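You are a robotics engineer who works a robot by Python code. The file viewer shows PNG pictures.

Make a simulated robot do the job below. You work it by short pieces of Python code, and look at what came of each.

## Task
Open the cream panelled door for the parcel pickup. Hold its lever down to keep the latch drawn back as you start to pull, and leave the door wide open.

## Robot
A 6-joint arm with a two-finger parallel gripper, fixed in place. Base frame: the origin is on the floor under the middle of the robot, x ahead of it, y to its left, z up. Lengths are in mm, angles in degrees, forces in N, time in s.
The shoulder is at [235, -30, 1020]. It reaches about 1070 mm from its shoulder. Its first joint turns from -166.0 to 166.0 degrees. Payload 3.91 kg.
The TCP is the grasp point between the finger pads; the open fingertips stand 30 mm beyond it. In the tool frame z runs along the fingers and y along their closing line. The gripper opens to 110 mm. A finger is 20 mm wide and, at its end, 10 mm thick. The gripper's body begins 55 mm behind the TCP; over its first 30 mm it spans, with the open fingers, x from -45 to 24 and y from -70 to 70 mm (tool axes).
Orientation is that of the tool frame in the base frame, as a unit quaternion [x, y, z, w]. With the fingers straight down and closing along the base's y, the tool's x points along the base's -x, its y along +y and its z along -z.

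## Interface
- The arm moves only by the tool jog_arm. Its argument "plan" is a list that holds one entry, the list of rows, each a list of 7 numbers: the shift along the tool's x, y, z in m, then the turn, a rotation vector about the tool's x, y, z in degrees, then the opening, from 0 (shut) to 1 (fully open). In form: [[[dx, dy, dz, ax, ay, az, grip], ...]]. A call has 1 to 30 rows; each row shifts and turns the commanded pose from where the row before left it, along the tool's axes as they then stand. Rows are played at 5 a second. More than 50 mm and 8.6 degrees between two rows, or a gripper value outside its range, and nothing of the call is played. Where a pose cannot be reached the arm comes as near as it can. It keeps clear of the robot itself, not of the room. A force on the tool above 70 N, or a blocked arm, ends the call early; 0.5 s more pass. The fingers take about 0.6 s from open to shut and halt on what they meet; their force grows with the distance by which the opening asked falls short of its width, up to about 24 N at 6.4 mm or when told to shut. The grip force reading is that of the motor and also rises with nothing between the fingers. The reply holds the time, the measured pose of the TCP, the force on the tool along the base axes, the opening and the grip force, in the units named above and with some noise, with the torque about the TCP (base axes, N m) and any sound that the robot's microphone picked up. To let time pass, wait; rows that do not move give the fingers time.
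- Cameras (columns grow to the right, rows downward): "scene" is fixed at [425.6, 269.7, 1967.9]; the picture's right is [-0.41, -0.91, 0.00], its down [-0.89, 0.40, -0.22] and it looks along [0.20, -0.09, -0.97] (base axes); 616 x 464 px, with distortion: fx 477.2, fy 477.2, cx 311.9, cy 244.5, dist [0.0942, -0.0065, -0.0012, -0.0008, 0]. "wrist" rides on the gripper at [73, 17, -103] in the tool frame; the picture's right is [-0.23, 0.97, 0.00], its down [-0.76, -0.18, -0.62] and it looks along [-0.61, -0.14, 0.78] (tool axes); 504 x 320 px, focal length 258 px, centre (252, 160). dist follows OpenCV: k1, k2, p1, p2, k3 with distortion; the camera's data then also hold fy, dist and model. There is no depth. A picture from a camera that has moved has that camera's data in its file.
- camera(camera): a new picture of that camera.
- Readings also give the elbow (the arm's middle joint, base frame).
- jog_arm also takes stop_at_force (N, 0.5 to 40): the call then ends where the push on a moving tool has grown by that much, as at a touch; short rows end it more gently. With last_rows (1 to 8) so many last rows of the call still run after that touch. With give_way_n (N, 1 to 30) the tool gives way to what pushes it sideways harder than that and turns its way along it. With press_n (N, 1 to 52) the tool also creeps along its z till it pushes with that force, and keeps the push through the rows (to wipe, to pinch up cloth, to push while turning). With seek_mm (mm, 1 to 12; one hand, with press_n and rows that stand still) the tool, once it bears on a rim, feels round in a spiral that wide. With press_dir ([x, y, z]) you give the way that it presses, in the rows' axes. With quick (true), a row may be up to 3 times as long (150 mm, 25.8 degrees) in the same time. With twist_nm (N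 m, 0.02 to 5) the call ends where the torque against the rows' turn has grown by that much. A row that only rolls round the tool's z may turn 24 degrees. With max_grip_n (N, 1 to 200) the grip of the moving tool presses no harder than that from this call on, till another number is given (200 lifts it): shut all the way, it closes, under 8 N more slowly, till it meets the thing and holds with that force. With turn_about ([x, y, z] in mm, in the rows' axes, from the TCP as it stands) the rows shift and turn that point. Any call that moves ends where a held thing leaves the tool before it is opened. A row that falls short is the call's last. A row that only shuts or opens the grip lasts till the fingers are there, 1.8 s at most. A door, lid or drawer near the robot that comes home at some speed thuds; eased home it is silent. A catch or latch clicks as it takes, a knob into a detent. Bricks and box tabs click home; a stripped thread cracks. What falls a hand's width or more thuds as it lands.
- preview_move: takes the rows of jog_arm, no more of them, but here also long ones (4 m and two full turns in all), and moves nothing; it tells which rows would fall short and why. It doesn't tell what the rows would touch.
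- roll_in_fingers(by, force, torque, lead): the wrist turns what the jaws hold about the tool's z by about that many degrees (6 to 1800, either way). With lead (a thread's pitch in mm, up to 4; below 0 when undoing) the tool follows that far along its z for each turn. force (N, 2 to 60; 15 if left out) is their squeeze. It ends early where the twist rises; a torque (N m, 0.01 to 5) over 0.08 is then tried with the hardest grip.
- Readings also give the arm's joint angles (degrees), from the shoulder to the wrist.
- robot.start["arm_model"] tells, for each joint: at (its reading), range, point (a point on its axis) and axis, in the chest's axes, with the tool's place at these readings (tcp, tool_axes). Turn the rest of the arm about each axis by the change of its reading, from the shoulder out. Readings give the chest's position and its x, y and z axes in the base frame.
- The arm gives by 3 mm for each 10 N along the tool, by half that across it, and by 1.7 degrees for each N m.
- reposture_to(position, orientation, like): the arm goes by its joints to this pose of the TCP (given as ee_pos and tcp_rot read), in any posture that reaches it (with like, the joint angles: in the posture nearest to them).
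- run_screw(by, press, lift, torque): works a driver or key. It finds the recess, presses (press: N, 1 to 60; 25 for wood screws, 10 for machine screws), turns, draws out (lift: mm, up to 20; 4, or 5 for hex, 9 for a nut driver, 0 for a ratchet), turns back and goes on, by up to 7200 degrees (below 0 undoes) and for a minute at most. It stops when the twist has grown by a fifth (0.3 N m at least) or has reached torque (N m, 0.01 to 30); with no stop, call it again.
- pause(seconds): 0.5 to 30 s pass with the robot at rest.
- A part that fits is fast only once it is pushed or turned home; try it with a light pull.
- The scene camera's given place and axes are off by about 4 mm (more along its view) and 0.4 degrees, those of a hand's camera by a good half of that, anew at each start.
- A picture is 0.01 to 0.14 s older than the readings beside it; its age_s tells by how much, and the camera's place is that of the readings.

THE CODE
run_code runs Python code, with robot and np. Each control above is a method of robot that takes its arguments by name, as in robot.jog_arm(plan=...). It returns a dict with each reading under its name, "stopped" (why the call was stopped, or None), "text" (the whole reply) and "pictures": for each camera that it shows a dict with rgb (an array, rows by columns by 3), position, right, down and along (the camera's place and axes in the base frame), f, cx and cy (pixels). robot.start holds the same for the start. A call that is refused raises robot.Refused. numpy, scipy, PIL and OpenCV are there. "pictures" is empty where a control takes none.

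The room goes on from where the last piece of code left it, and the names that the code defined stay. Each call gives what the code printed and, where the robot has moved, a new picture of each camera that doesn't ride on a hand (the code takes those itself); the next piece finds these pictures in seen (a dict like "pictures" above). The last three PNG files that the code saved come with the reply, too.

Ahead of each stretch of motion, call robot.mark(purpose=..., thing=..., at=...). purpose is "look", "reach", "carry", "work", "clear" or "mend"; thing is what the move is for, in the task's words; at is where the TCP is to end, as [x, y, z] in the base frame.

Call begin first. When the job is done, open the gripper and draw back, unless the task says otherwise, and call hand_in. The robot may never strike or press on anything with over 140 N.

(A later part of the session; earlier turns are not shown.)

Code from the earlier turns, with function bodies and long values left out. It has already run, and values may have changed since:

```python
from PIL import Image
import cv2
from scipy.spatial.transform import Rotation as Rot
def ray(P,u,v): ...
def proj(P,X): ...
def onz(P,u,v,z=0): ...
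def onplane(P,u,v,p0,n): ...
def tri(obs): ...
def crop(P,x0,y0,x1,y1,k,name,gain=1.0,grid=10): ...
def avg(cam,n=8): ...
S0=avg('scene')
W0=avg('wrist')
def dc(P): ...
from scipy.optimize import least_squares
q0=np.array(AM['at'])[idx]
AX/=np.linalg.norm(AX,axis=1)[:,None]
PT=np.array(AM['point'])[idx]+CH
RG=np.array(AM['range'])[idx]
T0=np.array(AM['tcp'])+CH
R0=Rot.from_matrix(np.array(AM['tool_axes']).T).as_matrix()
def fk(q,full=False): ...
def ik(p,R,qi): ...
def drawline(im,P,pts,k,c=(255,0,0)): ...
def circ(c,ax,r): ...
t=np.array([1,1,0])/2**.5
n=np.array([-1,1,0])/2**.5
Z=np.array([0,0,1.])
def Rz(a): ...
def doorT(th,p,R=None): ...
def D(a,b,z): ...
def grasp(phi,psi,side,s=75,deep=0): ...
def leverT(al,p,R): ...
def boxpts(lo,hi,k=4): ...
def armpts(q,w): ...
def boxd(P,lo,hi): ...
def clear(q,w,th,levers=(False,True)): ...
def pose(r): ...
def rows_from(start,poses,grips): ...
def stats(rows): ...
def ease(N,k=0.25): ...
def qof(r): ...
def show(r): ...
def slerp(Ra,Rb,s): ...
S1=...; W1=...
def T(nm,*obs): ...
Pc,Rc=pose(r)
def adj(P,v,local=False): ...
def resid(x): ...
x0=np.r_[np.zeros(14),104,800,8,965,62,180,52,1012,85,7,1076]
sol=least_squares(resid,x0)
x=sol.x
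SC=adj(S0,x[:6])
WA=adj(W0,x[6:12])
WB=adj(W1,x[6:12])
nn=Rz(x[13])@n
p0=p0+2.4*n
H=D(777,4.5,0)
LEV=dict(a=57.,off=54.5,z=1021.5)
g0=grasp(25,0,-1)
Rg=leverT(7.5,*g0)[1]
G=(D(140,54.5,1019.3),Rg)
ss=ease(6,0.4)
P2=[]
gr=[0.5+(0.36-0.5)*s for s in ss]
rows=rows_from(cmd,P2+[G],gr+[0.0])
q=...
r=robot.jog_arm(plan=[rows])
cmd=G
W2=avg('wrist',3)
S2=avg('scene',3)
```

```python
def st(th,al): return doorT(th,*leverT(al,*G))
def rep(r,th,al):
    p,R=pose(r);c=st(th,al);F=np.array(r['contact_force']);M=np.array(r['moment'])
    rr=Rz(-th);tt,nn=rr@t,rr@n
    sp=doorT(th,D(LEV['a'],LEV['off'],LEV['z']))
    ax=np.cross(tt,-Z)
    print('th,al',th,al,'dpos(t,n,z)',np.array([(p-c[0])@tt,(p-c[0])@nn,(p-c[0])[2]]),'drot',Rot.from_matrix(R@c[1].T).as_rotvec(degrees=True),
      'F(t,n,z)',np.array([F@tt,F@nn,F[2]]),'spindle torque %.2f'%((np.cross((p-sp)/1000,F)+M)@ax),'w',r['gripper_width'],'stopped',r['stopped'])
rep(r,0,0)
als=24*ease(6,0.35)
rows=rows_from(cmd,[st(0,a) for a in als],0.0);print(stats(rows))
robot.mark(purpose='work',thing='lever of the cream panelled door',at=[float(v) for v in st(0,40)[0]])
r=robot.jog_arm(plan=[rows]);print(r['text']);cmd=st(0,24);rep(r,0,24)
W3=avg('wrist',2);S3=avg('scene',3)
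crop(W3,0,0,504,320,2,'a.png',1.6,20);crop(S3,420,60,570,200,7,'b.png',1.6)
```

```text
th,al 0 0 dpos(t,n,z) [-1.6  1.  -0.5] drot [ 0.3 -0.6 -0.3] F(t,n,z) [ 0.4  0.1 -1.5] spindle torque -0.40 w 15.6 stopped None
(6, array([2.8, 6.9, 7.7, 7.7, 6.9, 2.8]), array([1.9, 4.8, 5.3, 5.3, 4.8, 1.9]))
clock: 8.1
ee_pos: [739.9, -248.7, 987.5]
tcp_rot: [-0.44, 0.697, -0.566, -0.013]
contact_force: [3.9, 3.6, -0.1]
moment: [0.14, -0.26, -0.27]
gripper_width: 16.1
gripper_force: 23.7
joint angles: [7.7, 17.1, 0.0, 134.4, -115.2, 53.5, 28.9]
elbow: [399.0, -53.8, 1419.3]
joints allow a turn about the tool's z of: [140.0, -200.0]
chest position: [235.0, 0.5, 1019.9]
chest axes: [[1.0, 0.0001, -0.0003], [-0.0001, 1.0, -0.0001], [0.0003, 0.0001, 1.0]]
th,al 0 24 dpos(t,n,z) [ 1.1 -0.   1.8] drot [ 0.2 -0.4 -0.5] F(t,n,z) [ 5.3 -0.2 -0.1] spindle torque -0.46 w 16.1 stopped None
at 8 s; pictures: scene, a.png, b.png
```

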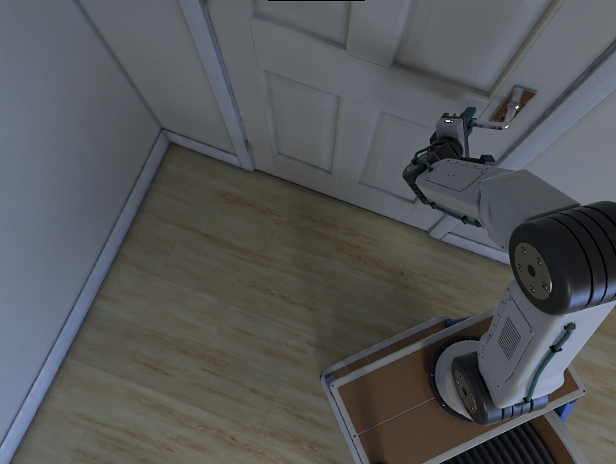

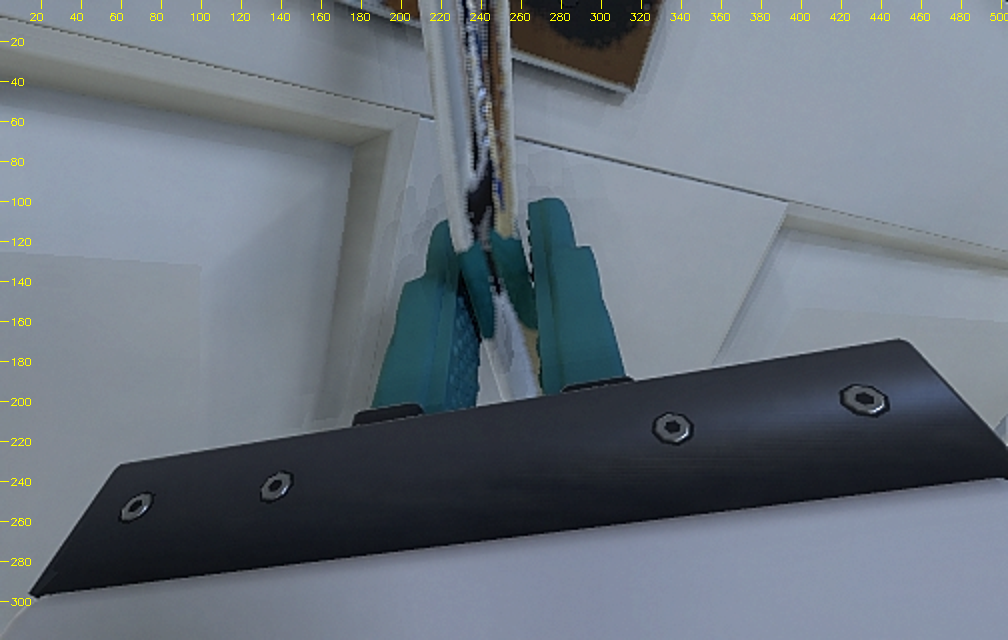

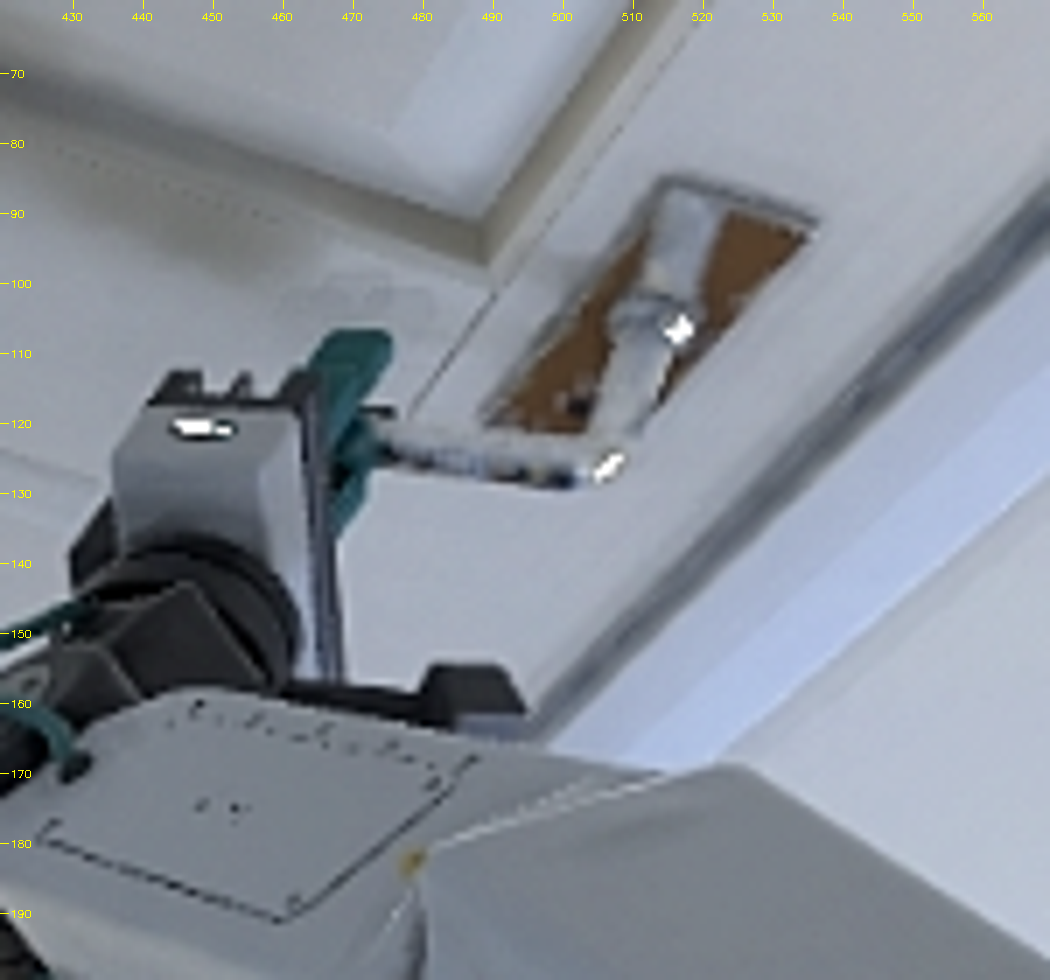

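```python
als=np.arange(27,58,3.)
rows=rows_from(cmd,[st(0,a) for a in als],0.0);print(stats(rows))
print(robot.preview_move(plan=[rows])['text'])
robot.mark(purpose='work',thing='lever of the cream panelled door',at=[float(v) for v in st(0,45)[0]])
r=robot.jog_arm(plan=[rows],stop_at_force=9);print(r['text'])
def fit_state(r,th0=0,al0=30):
    p,R=pose(r)
    f=lambda x:np.r_[st(*x)[0]-p,Rot.from_matrix(st(*x)[1]@R.T).as_rotvec()*60]
    return least_squares(f,[th0,al0]).x
th,al=fit_state(r);print(th,al);rep(r,0,al)
W3=avg('wrist',2);S3=avg('scene',3)
crop(W3,0,0,504,320,2,'a.png',1.6,20);crop(S3,420,60,570,200,7,'b.png',1.6)
```

```text
(11, array([4.3, 4.3, 4.3, 4.3, 4.3, 4.3, 4.3, 4.3, 4.3, 4.3, 4.3]), array([3., 3., 3., 3., 3., 3., 3., 3., 3., 3., 3.]))
every row is in reach
clock: 10.1
ee_pos: [729.8, -257.0, 967.8]
tcp_rot: [-0.49, 0.63, -0.589, -0.126]
contact_force: [1.7, 2.3, -0.6]
moment: [0.09, -0.26, -0.21]
gripper_width: 16.1
gripper_force: 24.5
joint angles: [6.9, 22.3, 0.0, 134.1, -114.6, 62.6, 17.9]
elbow: [435.7, -55.3, 1401.8]
joints allow a turn about the tool's z of: [150.0, -190.0]
chest position: [234.8, 0.4, 1019.9]
chest axes: [[1.0, -0.0003, -0.0002], [0.0003, 1.0, -0.0001], [0.0002, 0.0001, 1.0]]
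stopped in row 8: the force on the tool changed by as much as was asked; the commanded pose now lies on the row's line, as far along as the tool got
0.10930005213595037 39.27239670008932
th,al 0 39.27239670008932 dpos(t,n,z) [0.2 1.2 0.5] drot [-1.  -0.1 -0.3] F(t,n,z) [ 2.8  0.4 -0.6] spindle torque -0.36 w 16.1 stopped stopped in row 8: the force on the tool changed by as much as was asked; the commanded pose now lies on the row's line, as far along as the tool got
at 10 s; pictures: scene, a.png, b.png
```

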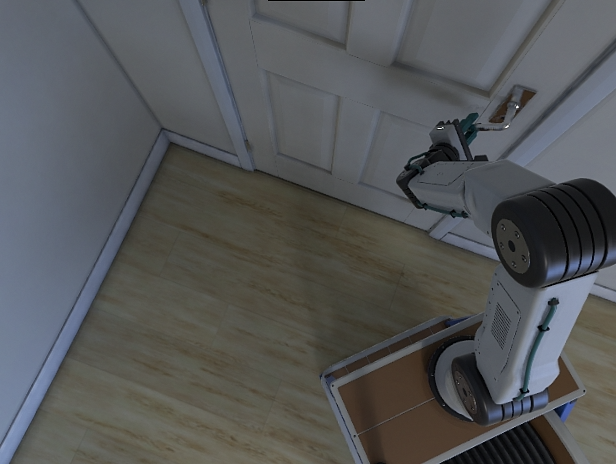

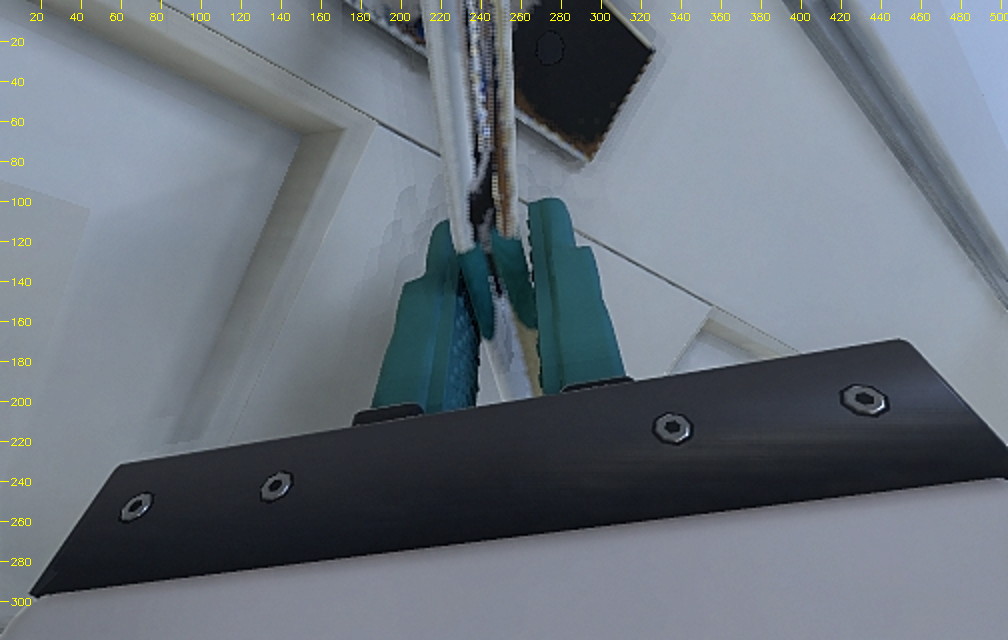

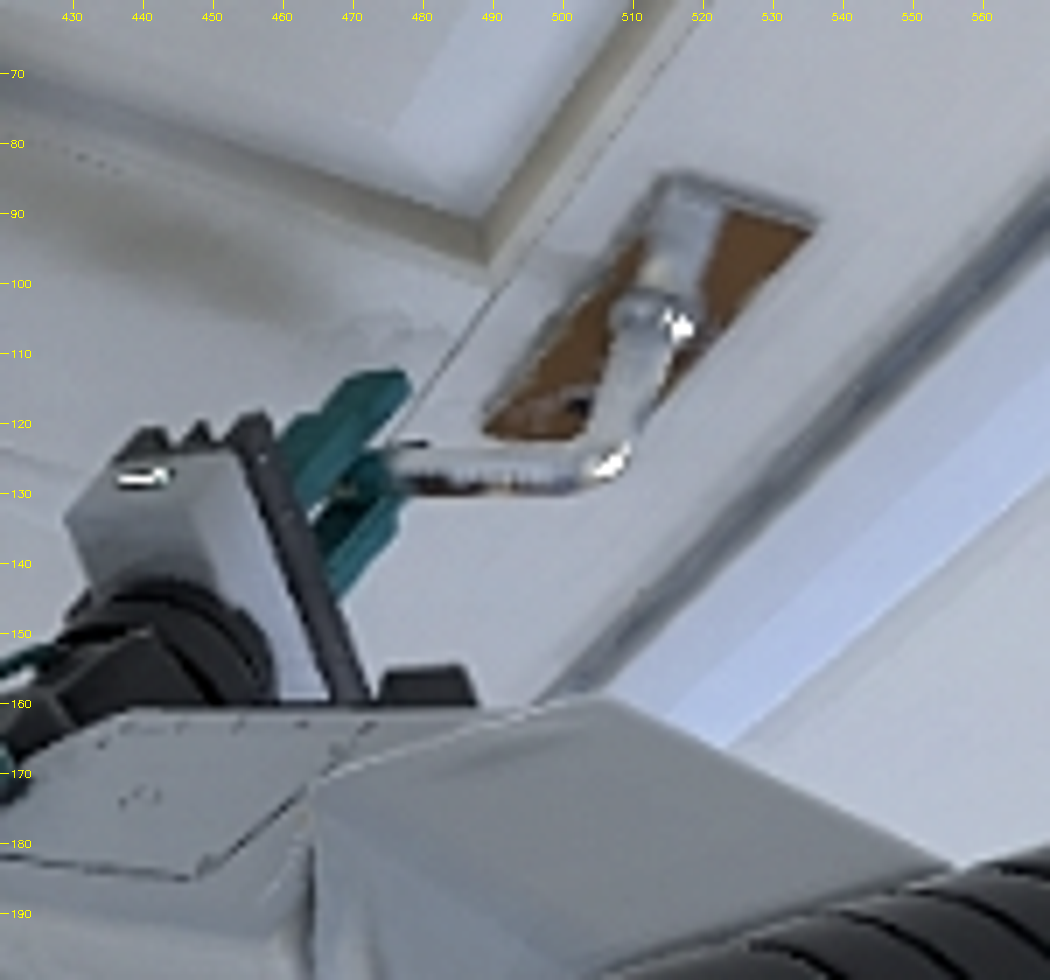

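```python
cmd=st(0,40)
path=[(0.05,42),(0.35,42),(0.75,42),(1.15,42),(1.55,42),(1.95,42),(2.35,42),(2.75,42),(3.15,42),(3.5,42)]
rows=rows_from(cmd,[st(*a) for a in path],0.0);print(stats(rows))
robot.mark(purpose='work',thing='cream panelled door, by its lever held down',at=[float(v) for v in st(*path[-1])[0]])
r=robot.jog_arm(plan=[rows],stop_at_force=25);print(r['text'])
print(fit_state(r));rep(r,*path[-1]);cmd=st(*path[-1])
W3=avg('wrist',2);S3=avg('scene',3)
crop(W3,0,0,504,320,2,'a.png',1.6,20);crop(S3,380,40,600,260,5,'b.png',1.6)
```

```text
(10, array([2.9, 3.5, 4.6, 4.6, 4.6, 4.6, 4.6, 4.6, 4.6, 4. ]), array([2. , 0.3, 0.4, 0.4, 0.4, 0.4, 0.4, 0.4, 0.4, 0.4]))
clock: 12.5
ee_pos: [704.6, -226.0, 969.1]
tcp_rot: [-0.474, 0.636, -0.59, -0.152]
contact_force: [7.1, 5.1, 8.2]
moment: [0.19, -0.4, 0.0]
gripper_width: 16.7
gripper_force: 23.9
joint angles: [1.9, 21.5, 0.0, 136.6, -107.0, 67.3, 17.2]
elbow: [431.1, -37.2, 1403.6]
joints allow a turn about the tool's z of: [150.0, -180.0]
chest position: [234.8, 0.6, 1019.9]
chest axes: [[1.0, 0.0001, -0.0001], [-0.0001, 1.0, -0.0002], [0.0001, 0.0002, 1.0]]
[ 3.6 39.4]
th,al 3.5 42 dpos(t,n,z) [2.6 0.9 4.8] drot [-0.5 -1.4 -0. ] F(t,n,z) [ 8.7 -0.9  8.2] spindle torque -1.40 w 16.7 stopped None
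at 13 s; pictures: scene, a.png, b.png
```

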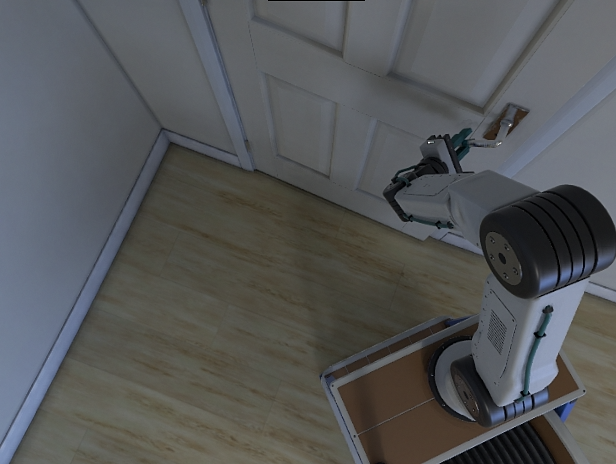

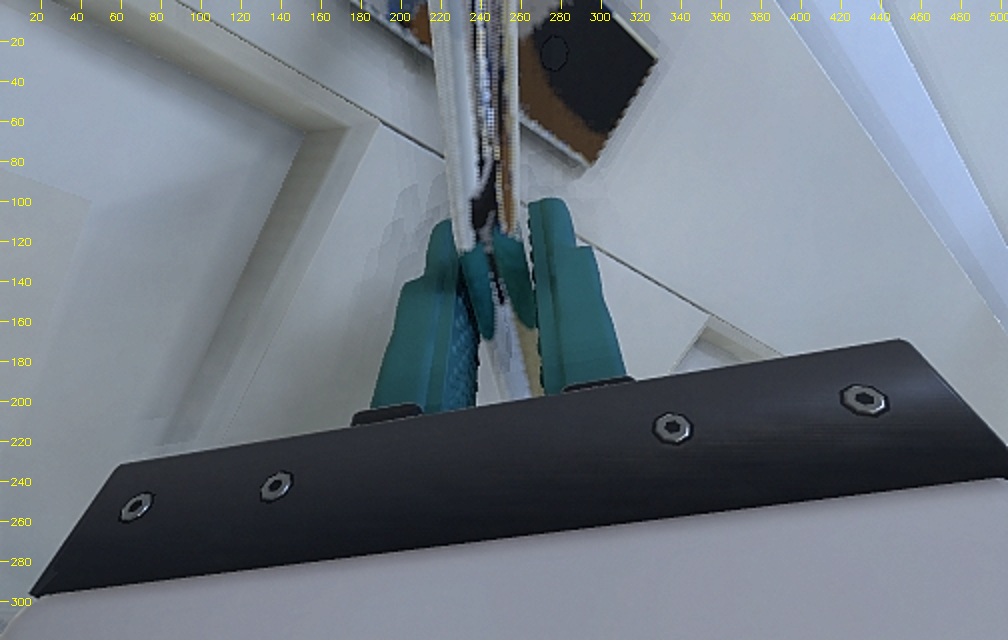

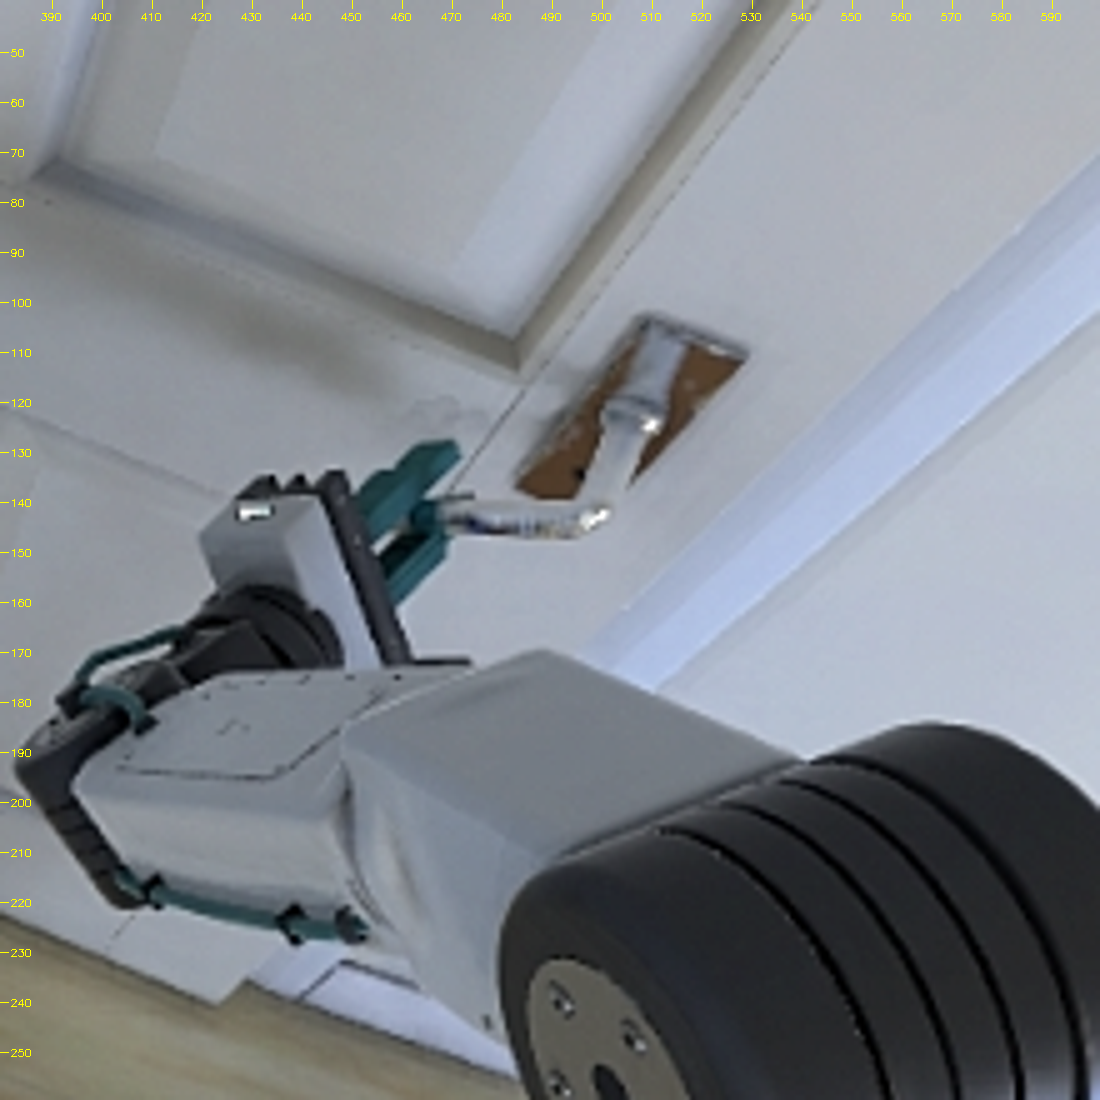

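```python
import time
q=qof(r);p,R,J,A,Ts=fk(q,True)
im=cv2.resize(np.clip(S3['rgb']*1.5,0,255).astype(np.uint8),None,fx=3,fy=3,interpolation=cv2.INTER_CUBIC)
drawline(im,SC,list(J)+[p],3)
for s_ in (-58,58): drawline(im,SC,circ(J[2]+s_*A[2],A[2],50),3,(0,255,0))
for s_ in (-45,45): drawline(im,SC,circ(J[4]+s_*A[4],A[4],36),3,(0,255,0))
drawline(im,SC,circ(J[3],A[3],55),3,(255,255,0))
Image.fromarray(im[300:,1000:]).save('a.png')
qq=q.copy()
for th,al in ((4,41),(6,41),(8,36),(10,29),(12,22),(14,15),(16,8),(18,3),(20,2),(25,2),(28,2),(30,2),(32,2),(34,2),(36,2)):
    qq,e=ik(*st(th,al),qq);print(th,al,qq,clear(qq,16,th))
```

```text
4 41 [   1.6   21.2  136.9 -105.7   66.3   16.7] {'fing': 19, 'body': 9, 'cam': 62, 'wrist': 84, 'fore': 125, 'upper': 300}
6 41 [  -1.5   20.6  137.9 -101.    68.3   16.8] {'fing': 19, 'body': 9, 'cam': 62, 'wrist': 84, 'fore': 125, 'upper': 284}
8 36 [ -4.7  18.6 138.7 -96.3  68.   19.9] {'fing': 19, 'body': 9, 'cam': 62, 'wrist': 83, 'fore': 125, 'upper': 274}
10 29 [ -7.9  15.9 139.4 -91.8  67.2  24.4] {'fing': 19, 'body': 16, 'cam': 62, 'wrist': 83, 'fore': 125, 'upper': 264}
12 22 [-11.1  13.3 139.9 -87.7  66.8  29. ] {'fing': 19, 'body': 22, 'cam': 63, 'wrist': 84, 'fore': 127, 'upper': 253}
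14 15 [-14.3  10.8 140.3 -84.   66.9  34. ] {'fing': 19, 'body': 29, 'cam': 63, 'wrist': 86, 'fore': 130, 'upper': 241}
16 8 [-17.6   8.5 140.7 -80.7  67.4  39.3] {'fing': 19, 'body': 31, 'cam': 64, 'wrist': 88, 'fore': 134, 'upper': 228}
18 3 [-21.    7.1 140.6 -77.2  68.9  43.5] {'fing': 19, 'body': 34, 'cam': 64, 'wrist': 91, 'fore': 137, 'upper': 212}
20 2 [-24.5   7.5 139.7 -73.   71.5  44.8] {'fing': 19, 'body': 35, 'cam': 64, 'wrist': 91, 'fore': 137, 'upper': 191}
25 2 [-32.4  10.2 135.9 -62.6  78.5  46.6] {'fing': 19, 'body': 35, 'cam': 64, 'wrist': 91, 'fore': 137, 'upper': 137}
28 2 [-36.4  12.3 132.9 -57.   82.4  47.7] {'fing': 19, 'body': 35, 'cam': 64, 'wrist': 91, 'fore': 124, 'upper': 106}
30 2 [-38.7  13.9 130.5 -53.6  84.9  48.5] {'fing': 19, 'body': 35, 'cam': 64, 'wrist': 91, 'fore': 106, 'upper': 87}
32 2 [-40.9  15.6 128.  -50.3  87.3  49.3] {'fing': 19, 'body': 35, 'cam': 64, 'wrist': 91, 'fore': 89, 'upper': 68}
34 2 [-42.7  17.4 125.2 -47.2  89.7  50.1] {'fing': 19, 'body': 35, 'cam': 64, 'wrist': 91, 'fore': 72, 'upper': 51}
36 2 [-44.4  19.2 122.2 -44.4  92.1  50.9] {'fing': 19, 'body': 35, 'cam': 64, 'wrist': 91, 'fore': 55, 'upper': 35}
at 13 s; pictures: a.png
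```

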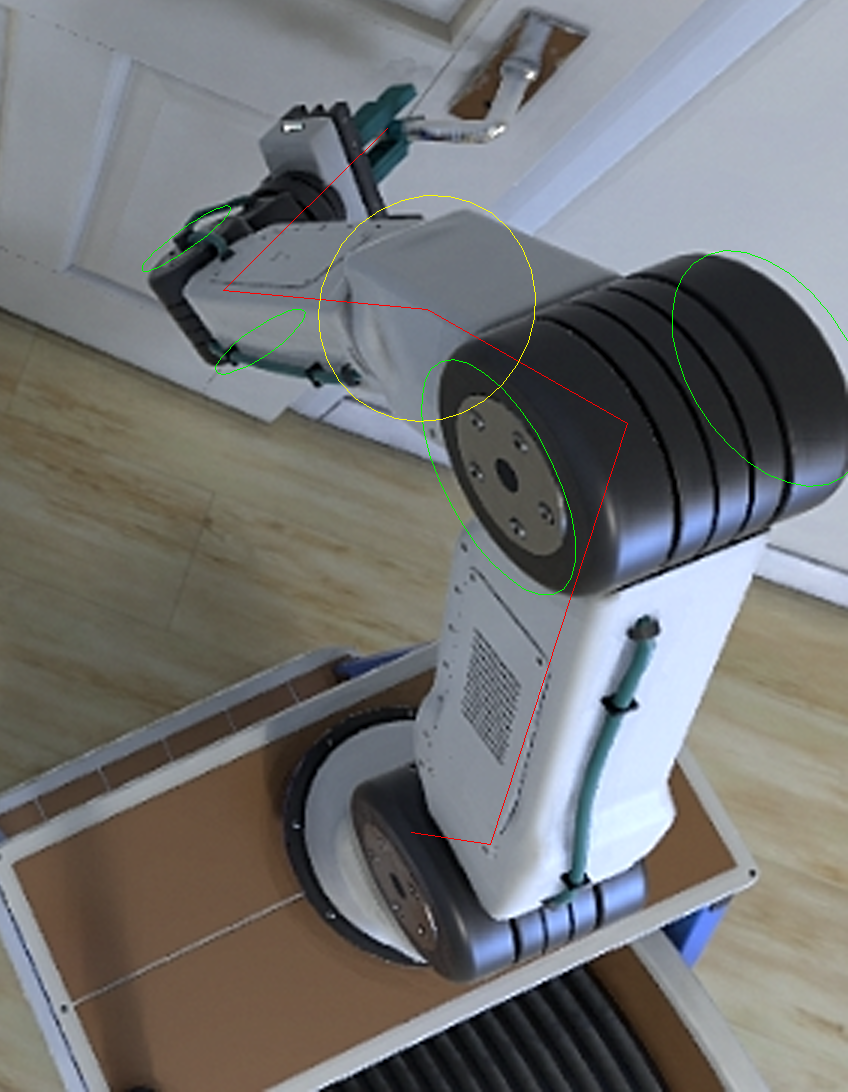

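```python
from scipy.interpolate import BSpline
def fkv(Q):
    N=len(Q);R=np.tile(np.eye(3),(N,1,1));p=np.zeros((N,3));J=[];A=[]
    for i in range(6):
        J.append(R@PT[i]+p);A.append(R@AX[i])
        rr=Rot.from_rotvec(np.outer(np.radians(Q[:,i]-q0[i]),AX[i])).as_matrix()
        p=np.einsum('nij,nj->ni',R,PT[i]-rr@PT[i])+p;R=R@rr
    return R@T0+p,R@R0,J,A
def shapes(Q,w):
    p,R,J,A=fkv(Q)
    f=np.vstack([boxpts([-11,s*w/2,0],[11,s*(w/2+10),30],2) for s in(1,-1)]+[boxpts([-13,s*w/2,-55],[13,s*(w/2+16),0],3) for s in(1,-1)])
    tp=lambda L:p[:,None]+np.einsum('nij,kj->nki',R,L)
    seg=lambda a,b,k:a[:,None]+(b-a)[:,None]*np.linspace(0,1,k)[None,:,None]
    return p,R,dict(fing=(tp(f),0),body=(tp(np.vstack([boxpts([-45,-62,-85],[24,62,-55],4),boxpts([-50,-55,-150],[40,55,-85],4)])),0),
      cam=(tp(np.array([[73,17,-103.],[55,12,-120]])),28),wrist=(np.concatenate([seg(J[4]-20*A[4],J[4]+20*A[4],3),tp(np.array([[0,0,-160.]]))],1),48),
      fore=(np.concatenate([seg(J[4],J[3],12),seg(J[3],J[2],5)],1),52),upper=(seg(J[1],J[2],10),76))
def cl(Q,w,th,front=True):
    p,R,sh=shapes(Q,w);o={};th=np.broadcast_to(th,len(Q));RR=Rot.from_euler('z',-th[:,None],degrees=True).as_matrix()
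    for k,(P,rad) in sh.items():
        X=np.einsum('nki,nij->nkj',P-H,RR)+H-p0;C=np.stack([X@t,X@n,X[...,2]],-1).reshape(-1,3)
        d=np.minimum(boxd(C,[-8,-45,0],[780,0,2100]),boxd(C,[-20,-35,1000],[0,-10,1050]))
        if front: d=np.minimum(d,boxd(C,[47,0,1005],[175,63,1032]))
        d=np.minimum(d,boxd(C,[47,-110,1005],[175,-45,1032]))
        X=P-p0;C=np.stack([X@t,X@n,X[...,2]],-1).reshape(-1,3)
        d=np.minimum(d,boxd(C,[-2000,-150,0],[0,20,2500]))
        o[k]=d.reshape(len(Q),-1).min(1)-rad
    def dd(a,b): return np.linalg.norm(sh[a][0][:,:,None]-sh[b][0][:,None],axis=-1).reshape(len(Q),-1).min(1)-sh[a][1]-sh[b][1]
    s=np.minimum.reduce([dd('cam','upper'),dd('fing','upper'),dd('body','upper'),dd('cam','fore')+25])
    return p,R,o,s
def toolR(az,pitch):
    a,b=np.radians([az,pitch]);z=np.array([np.cos(a)*np.cos(b),np.sin(a)*np.cos(b),-np.sin(b)]);y=np.array([-np.sin(a),np.cos(a),0]);return np.stack([np.cross(y,z),y,z],1)
def pushpose(th,gap,yaw,pitch=30,a=55,z=1200,thick=42):
    R=toolR(135-th-yaw,pitch);c=doorT(th,D(a,-thick-gap,z));nn=Rz(-th)@n
    tips=np.array([[x,y,30] for x in(-10,10) for y in(-10,10)])@R.T
    return c-R[:,2]*30-nn*((tips@nn).max()-30*R[:,2]@nn),R
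def plan_round(th,qa,qb,qe,K=4,N=40,marg=45):
    nc=K+4;kn=np.r_[[0]*3,np.linspace(0,1,nc-2),[1]*3];u=np.linspace(0,1,N)
    B=BSpline.design_matrix(u,kn,3).toarray()
    def Qs(x): return B@np.vstack([qa,qb,x.reshape(K,6),qe[0],qe[1]])
    def f(x):
        Q=Qs(x);p,R,o,s=cl(Q,30,th)
        m=np.minimum(marg,np.minimum(10+u*300,20+(1-u)*250))
        return np.concatenate([np.maximum(0,m-v)*1.0 for v in o.values()]+[np.maximum(0,35-s),np.diff(p,axis=0).ravel()*.12,np.diff(p,2,axis=0).ravel()*.8,np.diff(Q,axis=0).ravel()*.35,np.diff(Q,2,axis=0).ravel()*2,
             np.maximum(0,Q-(RG[:,1]-3)).ravel()*3,np.maximum(0,RG[:,0]+3-Q).ravel()*3])
    az=np.degrees(np.arctan2(*(doorT(th,D(0,-20,0))-np.array([235,-30,0]))[[1,0]]))
    x0=np.array([[qa[0],-25,138,-30,85,20],[-az-15,-45,138,-5,85,0],[-az+20,-45,138,10,85,0],[qe[1][0],-30,138,30,85,-10]]).ravel()
    s=least_squares(f,x0,max_nfev=60);return Qs(s.x),s.cost
RES={}
for th1 in (26,30):
    a=st(th1,2);qa,_=ik(*a,np.array([-38,14,130,-53,85,48.]))
    a1=(a[0]-45*a[1][:,2],a[1]);qa1,_=ik(*a1,qa)
    a2=(a[0]-80*a[1][:,2]+15*Z,a[1]);qa2,_=ik(*a2,qa)
    qe1,e=ik(*pushpose(th1,25,20),np.array([30,-15,135,50,80,-40.]));qe0,e=ik(*pushpose(th1,55,22,z=1200),qe1)
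    print(th1,qa,qa1,qe0,qe1,e)
    Q,c=plan_round(th1,qa1,qa2,(qe0,qe1));RES[th1]=Q
    p,R,o,s=cl(Q,30,th1);print('cost',c,'len',np.linalg.norm(np.diff(p,axis=0),axis=1).sum())
    for i in range(0,40,3): print(p[i],Q[i],{k:int(v[i]) for k,v in o.items()},int(s[i]))
qq=qe1.copy()
for th in range(30,95,6):
    qq,e=ik(*pushpose(th,0,20-40*(th-30)/60),qq);p,R,o,s=cl(qq[None],0,th);print(th,p[0],qq,round(e),{k:int(v[0]) for k,v in o.items()},int(s[0]))
```

```text
26 [-33.8  10.9 135.  -60.7  79.8  47. ] [-39.2  10.2 132.1 -56.2  84.3  45.6] [  45.3    3.6  109.3   43.   110.  -133.5] [  43.     0.8  112.5   43.1  109.6 -133.6] 1.212510316875218e-13
cost 389.4160106836772 len 622.4091776702874
[ 601.5   50.7 1035.2] [-39.2  10.2 132.1 -56.2  84.3  45.6] {'fing': 2, 'body': 84, 'cam': 111, 'wrist': 142, 'fore': 155, 'upper': 135} 44
[ 578.6   67.4 1070.4] [-41.5   4.3 130.4 -49.3  87.   39.6] {'fing': 38, 'body': 118, 'cam': 149, 'wrist': 178, 'fore': 161, 'upper': 151} 42
[ 535.5   55.6 1105.7] [-39.8  -7.9 131.7 -38.5  85.9  28.8] {'fing': 62, 'body': 116, 'cam': 177, 'wrist': 187, 'fore': 156, 'upper': 181} 40
[ 487.3   30.7 1141. ] [-34.6 -23.4 134.  -27.4  83.5  15.7] {'fing': 76, 'body': 85, 'cam': 148, 'wrist': 144, 'fore': 141, 'upper': 181} 39
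[ 442.4    0.6 1173.3] [-25.9 -38.7 136.  -18.3  81.8   1.5] {'fing': 68, 'body': 59, 'cam': 132, 'wrist': 97, 'fore': 112, 'upper': 181} 38
[ 408.4  -28.8 1197.1] [-13.3 -49.6 136.6 -11.2  80.9 -13.7] {'fing': 66, 'body': 45, 'cam': 146, 'wrist': 97, 'fore': 106, 'upper': 181} 38
[ 394.8  -59.8 1213.4] [  3.1 -52.6 135.4  -6.1  81.2 -30. ] {'fing': 67, 'body': 44, 'cam': 154, 'wrist': 98, 'fore': 107, 'upper': 181} 39
[ 398.5  -97.5 1224.8] [ 20.8 -48.6 132.3  -1.6  82.3 -47.3] {'fing': 70, 'body': 47, 'cam': 142, 'wrist': 78, 'fore': 84, 'upper': 181} 41
[ 414.8 -139.7 1231.5] [ 35.8 -40.3 128.    4.4  84.2 -65.2] {'fing': 68, 'body': 45, 'cam': 132, 'wrist': 53, 'fore': 65, 'upper': 181} 43
[ 444.9 -177.6 1233.6] [ 45.4 -30.2 122.9  12.9  86.8 -83.3] {'fing': 59, 'body': 47, 'cam': 128, 'wrist': 53, 'fore': 69, 'upper': 181} 46
[ 486.1 -204.7 1229.9] [  49.8  -19.2  117.8   22.7   91.3 -100.8] {'fing': 46, 'body': 53, 'cam': 142, 'wrist': 93, 'fore': 88, 'upper': 181} 46
[ 531.2 -210.2 1222.4] [  49.6   -8.5  113.5   32.4   98.6 -116.7] {'fing': 45, 'body': 63, 'cam': 141, 'wrist': 92, 'fore': 87, 'upper': 181} 46
[ 565.9 -194.1 1216.7] [  46.4   -0.5  111.2   40.   106.2 -128.8] {'fing': 40, 'body': 63, 'cam': 98, 'wrist': 39, 'fore': 40, 'upper': 155} 46
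[ 573.3 -165.  1215. ] [  43.     0.8  112.5   43.1  109.6 -133.6] {'fing': 16, 'body': 58, 'cam': 100, 'wrist': 35, 'fore': 36, 'upper': 146} 46
30 [-38.7  13.9 130.5 -53.6  84.9  48.5] [-43.4  14.  126.8 -49.9  89.3  47.4] [  44.2   -4.   117.7   45.9  106.2 -130.6] [  41.4   -6.7  120.3   46.4  105.7 -130. ] 3.481977106379214e-13
cost 397.9550057291783 len 627.5917847445593
[ 594.7   94.9 1035.2] [-43.4  14.  126.8 -49.9  89.3  47.4] {'fing': 2, 'body': 84, 'cam': 111, 'wrist': 142, 'fore': 116, 'upper': 94} 43
[ 572.7  112.2 1070.7] [-45.7   8.4 125.3 -44.3  91.7  40.7] {'fing': 37, 'body': 118, 'cam': 147, 'wrist': 178, 'fore': 123, 'upper': 109} 40
[ 528.   100.3 1107.9] [-45.4  -4.1 127.8 -35.   89.9  28. ] {'fing': 61, 'body': 112, 'cam': 167, 'wrist': 185, 'fore': 122, 'upper': 154} 38
[ 475.5   75.2 1145.5] [-42.5 -20.5 131.4 -24.7  87.   12.2] {'fing': 68, 'body': 76, 'cam': 127, 'wrist': 138, 'fore': 114, 'upper': 154} 35
[ 425.9   44.5 1180.3] [-36.5 -37.5 134.1 -15.4  85.1  -4.4] {'fing': 60, 'body': 46, 'cam': 109, 'wrist': 81, 'fore': 95, 'upper': 154} 34
[ 388.6   12.7 1205.2] [-25.7 -50.7 135.5  -8.1  84.2 -20.8] {'fing': 65, 'body': 46, 'cam': 131, 'wrist': 82, 'fore': 92, 'upper': 154} 35
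[ 372.9  -20.  1220.7] [ -9.  -56.4 135.2  -3.4  84.3 -36.4] {'fing': 67, 'body': 44, 'cam': 153, 'wrist': 101, 'fore': 110, 'upper': 154} 38
[ 374.9  -55.2 1231. ] [ 10.5 -54.8 133.3   0.1  85.3 -51.5] {'fing': 72, 'body': 49, 'cam': 155, 'wrist': 94, 'fore': 103, 'upper': 154} 40
[ 390.8  -91.6 1237. ] [ 27.7 -47.8 130.1   4.9  87.3 -67. ] {'fing': 68, 'body': 44, 'cam': 143, 'wrist': 71, 'fore': 81, 'upper': 154} 42
[ 422.5 -125.  1237.1] [ 39.3 -37.1 126.1  12.6  90.1 -83.4] {'fing': 59, 'body': 45, 'cam': 130, 'wrist': 54, 'fore': 69, 'upper': 154} 45
[ 464.8 -151.4 1230.1] [ 45.3 -25.3 122.2  22.4  94.1 -99.6] {'fing': 48, 'body': 53, 'cam': 143, 'wrist': 93, 'fore': 91, 'upper': 154} 46
[ 509.1 -159.4 1220.9] [  46.7  -14.6  119.5   33.1   99.2 -114.6] {'fing': 45, 'body': 66, 'cam': 162, 'wrist': 133, 'fore': 95, 'upper': 154} 46
[ 543.  -146.5 1215.9] [  44.7   -7.6  118.7   42.2  103.9 -125.9] {'fing': 40, 'body': 74, 'cam': 152, 'wrist': 93, 'fore': 88, 'upper': 154} 46
[ 551.5 -118.4 1215. ] [  41.4   -6.7  120.3   46.4  105.7 -130. ] {'fing': 16, 'body': 58, 'cam': 138, 'wrist': 92, 'fore': 76, 'upper': 154} 46
30 [ 545.   -94.2 1215. ] [  39.3   -9.4  123.    47.6  104.4 -128.6] 0 {'fing': -3, 'body': 34, 'cam': 113, 'wrist': 111, 'fore': 68, 'upper': 154} 46
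36 [ 522.7  -20.8 1215. ] [  32.2  -18.8  130.9   52.5   98.8 -121.9] 0 {'fing': -3, 'body': 38, 'cam': 117, 'wrist': 114, 'fore': 94, 'upper': 142} 46
42 [ 508.3   54.5 1215. ] [  20.4  -26.8  136.4   58.1   89.6 -112.5] 0 {'fing': -3, 'body': 41, 'cam': 120, 'wrist': 116, 'fore': 126, 'upper': 158} 46
48 [ 501.8  130.8 1215. ] [   3.4  -31.4  139.1   62.8   74.9 -102. ] 0 {'fing': -3, 'body': 45, 'cam': 123, 'wrist': 118, 'fore': 152, 'upper': 207} 46
54 [ 503.4  207.4 1215. ] [-15.6 -30.7 138.7  65.4  56.7 -92.7] 0 {'fing': -3, 'body': 49, 'cam': 124, 'wrist': 118, 'fore': 153, 'upper': 250} 46
60 [ 513.1  283.3 1215. ] [-31.3 -25.2 135.4  67.   40.5 -86.4] 0 {'fing': -3, 'body': 53, 'cam': 125, 'wrist': 118, 'fore': 153, 'upper': 306} 46
66 [ 530.2  356.5 1215. ] [-41.6 -17.2 129.6  68.2  29.1 -82.4] 0 {'fing': -3, 'body': 49, 'cam': 127, 'wrist': 118, 'fore': 153, 'upper': 372} 46
72 [ 554.8  427.4 1215. ] [-47.8  -8.2 121.8  67.7  21.6 -78.3] 0 {'fing': -3, 'body': 45, 'cam': 127, 'wrist': 118, 'fore': 152, 'upper': 444} 46
78 [ 586.6  495.4 1215. ] [-51.3   1.  112.2  63.1  17.2 -71.2] 0 {'fing': -3, 'body': 41, 'cam': 127, 'wrist': 116, 'fore': 151, 'upper': 470} 46
84 [ 625.3  559.7 1215. ] [-53.   10.3 101.   52.8  15.3 -58.9] 0 {'fing': -3, 'body': 36, 'cam': 127, 'wrist': 114, 'fore': 148, 'upper': 470} 46
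90 [ 670.4  619.7 1215. ] [-53.6  19.9  88.   38.7  16.  -43.4] 0 {'fing': -3, 'body': 31, 'cam': 125, 'wrist': 111, 'fore': 144, 'upper': 470} 46
at 13 s; pictures: none, as the robot has not moved
```

```python
TH1=32
ths=3.5+(TH1-3.5)*ease(18,0.3)
def sm(x): x=np.clip(x,0,1);return x*x*(3-2*x)
als=42-(42-1.5)*sm((ths-5)/(29-5))
rows=rows_from(cmd,[st(a,b) for a,b in zip(ths,als)],0.0);print(stats(rows))
pv=robot.preview_move(plan=[rows])['text'];print(pv)
if 'every row is in reach' in pv:
    robot.mark(purpose='work',thing='cream panelled door, pulled by its lever',at=[float(v) for v in st(TH1,1.5)[0]])
    r=robot.jog_arm(plan=[rows]);print(r['text'])
    print(fit_state(r,30,0));rep(r,TH1,1.5);cmd=st(TH1,1.5)
    W4=avg('wrist',3);S4=avg('scene',4)
    crop(W4,0,0,504,320,2,'a.png',1.6,20);crop(S4,0,0,616,464,2,'b.png',1.5,20)
```

```text
(18, array([ 3.4,  9.9, 15.5, 20. , 22.9, 24. , 24.2, 24.2, 24.2, 24. , 23.7, 23.4, 23. , 21.9, 19.2, 15. ,  9.5,  3.3]), array([0.3, 0.9, 1.4, 2.1, 3.2, 4.2, 4.9, 5.3, 5.5, 5.4, 5. , 4.4, 3.6, 2.5, 1.7, 1.3, 0.9, 0.3]))
every row is in reach
clock: 16.5
ee_pos: [596.5, 77.5, 1014.9]
tcp_rot: [-0.137, 0.827, -0.545, -0.009]
contact_force: [-5.5, -1.7, 4.7]
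moment: [0.06, 0.12, -0.09]
gripper_width: 15.7
gripper_force: 24.1
joint angles: [-41.3, 16.0, 0.0, 128.0, -50.2, 87.9, 50.2]
elbow: [356.5, 74.2, 1420.6]
joints allow a turn about the tool's z of: [120.0, -220.0]
chest position: [234.5, 0.4, 1020.0]
chest axes: [[1.0, 0.0, 0.0002], [0.0, 1.0, 0.0], [-0.0002, 0.0, 1.0]]
[32.1  2.7]
th,al 32 1.5 dpos(t,n,z) [-1.8  1.2 -2.2] drot [-0.8  0.3 -0.2] F(t,n,z) [-5.7 -0.4  4.7] spindle torque -0.24 w 15.7 stopped None
at 17 s; pictures: scene, a.png, b.png
```

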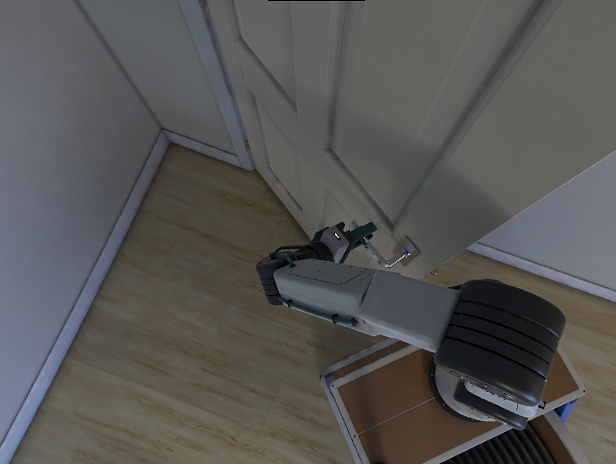

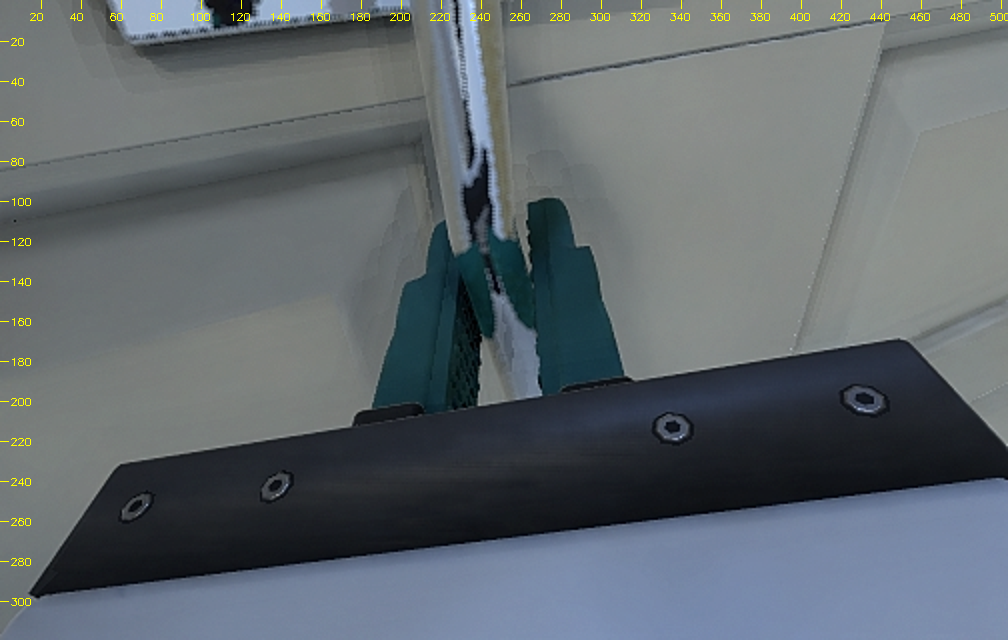

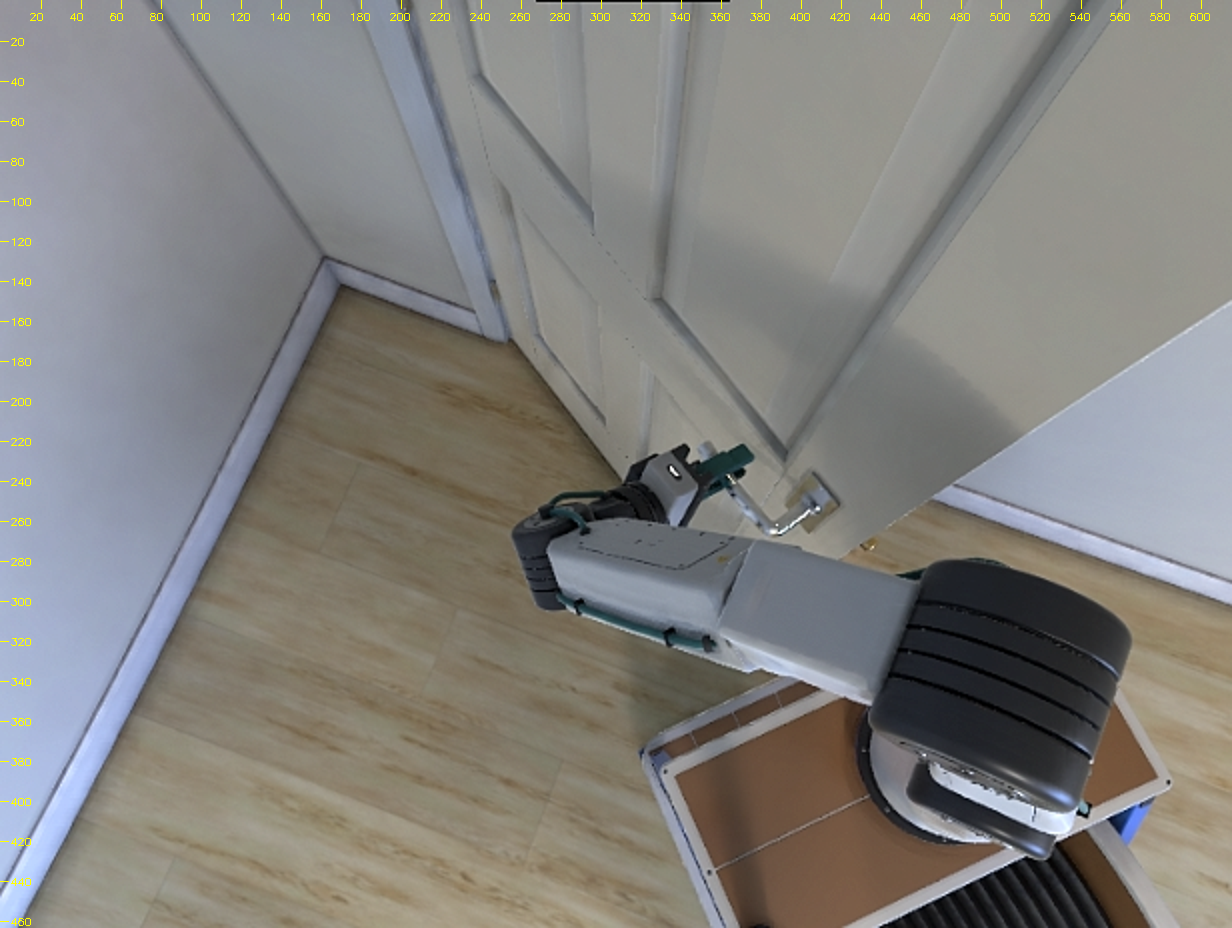

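```python
def toD(X,th): return dc(doorT(-th,X))
thm=32.0
for uv in ((615,151.5),(560,186.5),(500,224.5),(466,247),(425,276)):
    X=onplane(SC,*uv,doorT(thm,p0),Rz(-thm)@n);print(toD(X,thm))
print('latch',toD(onz(SC,435,272.5,1021),thm))
im=cv2.resize(np.clip(S4['rgb']*1.5,0,255).astype(np.uint8),None,fx=4,fy=4,interpolation=cv2.INTER_CUBIC)
for a,b in ((0,0),(-8,0),(100,0)): drawline(im,SC,[doorT(thm,D(a,b,z)) for z in np.linspace(0,1700,20)],4)
drawline(im,SC,[doorT(thm,D(a,b,z)) for a,b,z in((57,0,1021),(57,54.5,1021),(172,54.5,1015))],4,(0,255,0))
Image.fromarray(im[500:1300,1300:]).save('a.png')
a=cmd;qa,_=ik(*a,qof(r))
a1=(a[0]-45*a[1][:,2],a[1]);qa1,_=ik(*a1,qa)
a2=(a[0]-80*a[1][:,2]+15*Z,a[1]);qa2,_=ik(*a2,qa)
PP=dict(pitch=27,a=50,z=1190)
qe1,e=ik(*pushpose(TH1,25,30,**PP),np.array([30,-15,135,50,80,-100.]));qe0,e=ik(*pushpose(TH1,55,33,**PP),qe1)
Q,c=plan_round(TH1,qa1,qa2,(qe0,qe1))
p,R,o,s=cl(Q,30,TH1);print('cost',c,'len',np.linalg.norm(np.diff(p,axis=0),axis=1).sum())
for i in range(0,40,3): print(p[i],Q[i],{k:int(v[i]) for k,v in o.items()},int(s[i]))
qq=qe1.copy()
for th in range(32,95,6):
    qq,e=ik(*pushpose(th,0,30-50*(th-32)/58,**PP),qq);p,R,o,s=cl(qq[None],0,th);print(th,p[0],qq,round(e),{k:int(v[0]) for k,v in o.items()},int(s[0]))
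```

```text
[  -7.2    0.  1610.6]
[  -6.7    0.  1530.3]
[  -5.4    0.  1389.1]
[  -5.2    0.  1258.5]
[ -7.6   0.  988.5]
latch [ -13.5  -11.  1021. ]
cost 404.90506297788716 len 616.110291539651
[ 592.3  117.1 1035.9] [-45.2  15.8 123.9 -47.1  91.7  48.7] {'fing': 3, 'body': 84, 'cam': 111, 'wrist': 142, 'fore': 98, 'upper': 75} 42
[ 570.7  135.6 1070.6] [-47.6  10.5 122.4 -41.9  93.8  42.1] {'fing': 38, 'body': 119, 'cam': 147, 'wrist': 178, 'fore': 106, 'upper': 90} 40
[ 524.8  126.2 1106.1] [-47.8  -1.7 125.3 -32.6  91.2  29.4] {'fing': 61, 'body': 113, 'cam': 166, 'wrist': 186, 'fore': 106, 'upper': 136} 37
[ 469.9  103.9 1142. ] [-46.  -17.9 129.6 -22.   87.7  13.4] {'fing': 71, 'body': 77, 'cam': 124, 'wrist': 138, 'fore': 101, 'upper': 146} 35
[ 418.5   75.5 1175.4] [-41.2 -35.  133.2 -11.9  85.2  -3.6] {'fing': 65, 'body': 44, 'cam': 103, 'wrist': 74, 'fore': 86, 'upper': 146} 34
[ 381.3   44.1 1199.4] [-31.4 -49.3 135.6  -3.8  83.6 -20.6] {'fing': 69, 'body': 46, 'cam': 122, 'wrist': 68, 'fore': 79, 'upper': 146} 36
[ 366.6   10.5 1213.7] [-15.1 -57.5 136.5   1.2  82.8 -36.7] {'fing': 67, 'body': 44, 'cam': 150, 'wrist': 99, 'fore': 108, 'upper': 146} 39
[ 368.6  -24.1 1222.5] [  4.9 -59.1 136.    4.8  82.8 -52.1] {'fing': 66, 'body': 50, 'cam': 162, 'wrist': 108, 'fore': 120, 'upper': 146} 41
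[ 383.9  -58.3 1227.6] [ 23.9 -54.4 134.2   9.6  83.7 -67.5] {'fing': 60, 'body': 44, 'cam': 153, 'wrist': 95, 'fore': 106, 'upper': 146} 44
[ 413.9  -92.7 1227.3] [ 38.2 -44.8 131.4  17.4  85.8 -83. ] {'fing': 52, 'body': 47, 'cam': 138, 'wrist': 75, 'fore': 88, 'upper': 146} 46
[ 452.2 -124.1 1219.7] [ 47.1 -33.  128.9  27.6  89.  -98. ] {'fing': 45, 'body': 56, 'cam': 147, 'wrist': 99, 'fore': 109, 'upper': 146} 46
[ 492.1 -136.3 1209.6] [  50.   -22.2  127.6   39.    93.6 -111.8] {'fing': 45, 'body': 67, 'cam': 162, 'wrist': 135, 'fore': 118, 'upper': 146} 46
[ 523.8 -124.5 1204.4] [  48.4  -14.9  127.9   48.9   98.  -122.2] {'fing': 39, 'body': 70, 'cam': 153, 'wrist': 148, 'fore': 113, 'upper': 146} 46
[ 532.5  -96.2 1203.6] [  44.6  -13.7  129.6   53.3  100.  -126. ] {'fing': 14, 'body': 53, 'cam': 129, 'wrist': 131, 'fore': 101, 'upper': 146} 46
32 [ 526.8  -71.8 1203.6] [  42.3  -16.7  132.1   54.6   98.5 -124.3] 0 {'fing': -3, 'body': 32, 'cam': 104, 'wrist': 106, 'fore': 93, 'upper': 146} 46
38 [ 507.5    2.8 1203.6] [  33.1  -26.4  139.    59.3   92.4 -117. ] 0 {'fing': -3, 'body': 36, 'cam': 109, 'wrist': 111, 'fore': 116, 'upper': 143} 46
44 [ 496.    79.2 1203.6] [  17.6  -34.1  143.3   64.6   80.5 -106.8] 0 {'fing': -3, 'body': 40, 'cam': 114, 'wrist': 116, 'fore': 143, 'upper': 172} 46
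50 [ 492.7  156.3 1203.6] [ -4.  -36.8 144.7  68.4  61.5 -96.6] 0 {'fing': -3, 'body': 44, 'cam': 118, 'wrist': 119, 'fore': 154, 'upper': 223} 46
56 [ 497.6  233.3 1203.6] [-24.7 -32.9 142.8  71.3  41.7 -90. ] 0 {'fing': -3, 'body': 49, 'cam': 121, 'wrist': 122, 'fore': 157, 'upper': 267} 46
62 [ 510.5  309.4 1203.6] [-38.8 -24.7 137.9  75.7  27.5 -88.7] 0 {'fing': -3, 'body': 53, 'cam': 124, 'wrist': 123, 'fore': 159, 'upper': 327} 46
68 [ 531.3  383.4 1203.6] [-46.9 -15.  130.8  81.5  19.  -91. ] 0 {'fing': -3, 'body': 55, 'cam': 125, 'wrist': 122, 'fore': 159, 'upper': 396} 46
74 [ 559.1  453.6 1203.6] [-51.1  -5.4 121.9  84.7  14.3 -92. ] 0 {'fing': -3, 'body': 50, 'cam': 127, 'wrist': 122, 'fore': 158, 'upper': 469} 46
80 [ 594.   520.4 1203.6] [-53.2   4.1 111.6  80.9  11.9 -86.7] 0 {'fing': -3, 'body': 45, 'cam': 127, 'wrist': 121, 'fore': 156, 'upper': 470} 46
86 [ 635.6  583.4 1203.6] [-53.9  13.6  99.7  68.   11.2 -72.9] 0 {'fing': -3, 'body': 39, 'cam': 126, 'wrist': 118, 'fore': 152, 'upper': 470} 46
92 [ 683.5  641.7 1203.6] [-53.8  23.2  85.9  50.2  12.7 -54.5] 0 {'fing': -3, 'body': 33, 'cam': 124, 'wrist': 114, 'fore': 147, 'upper': 470} 46
at 17 s; pictures: a.png
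```

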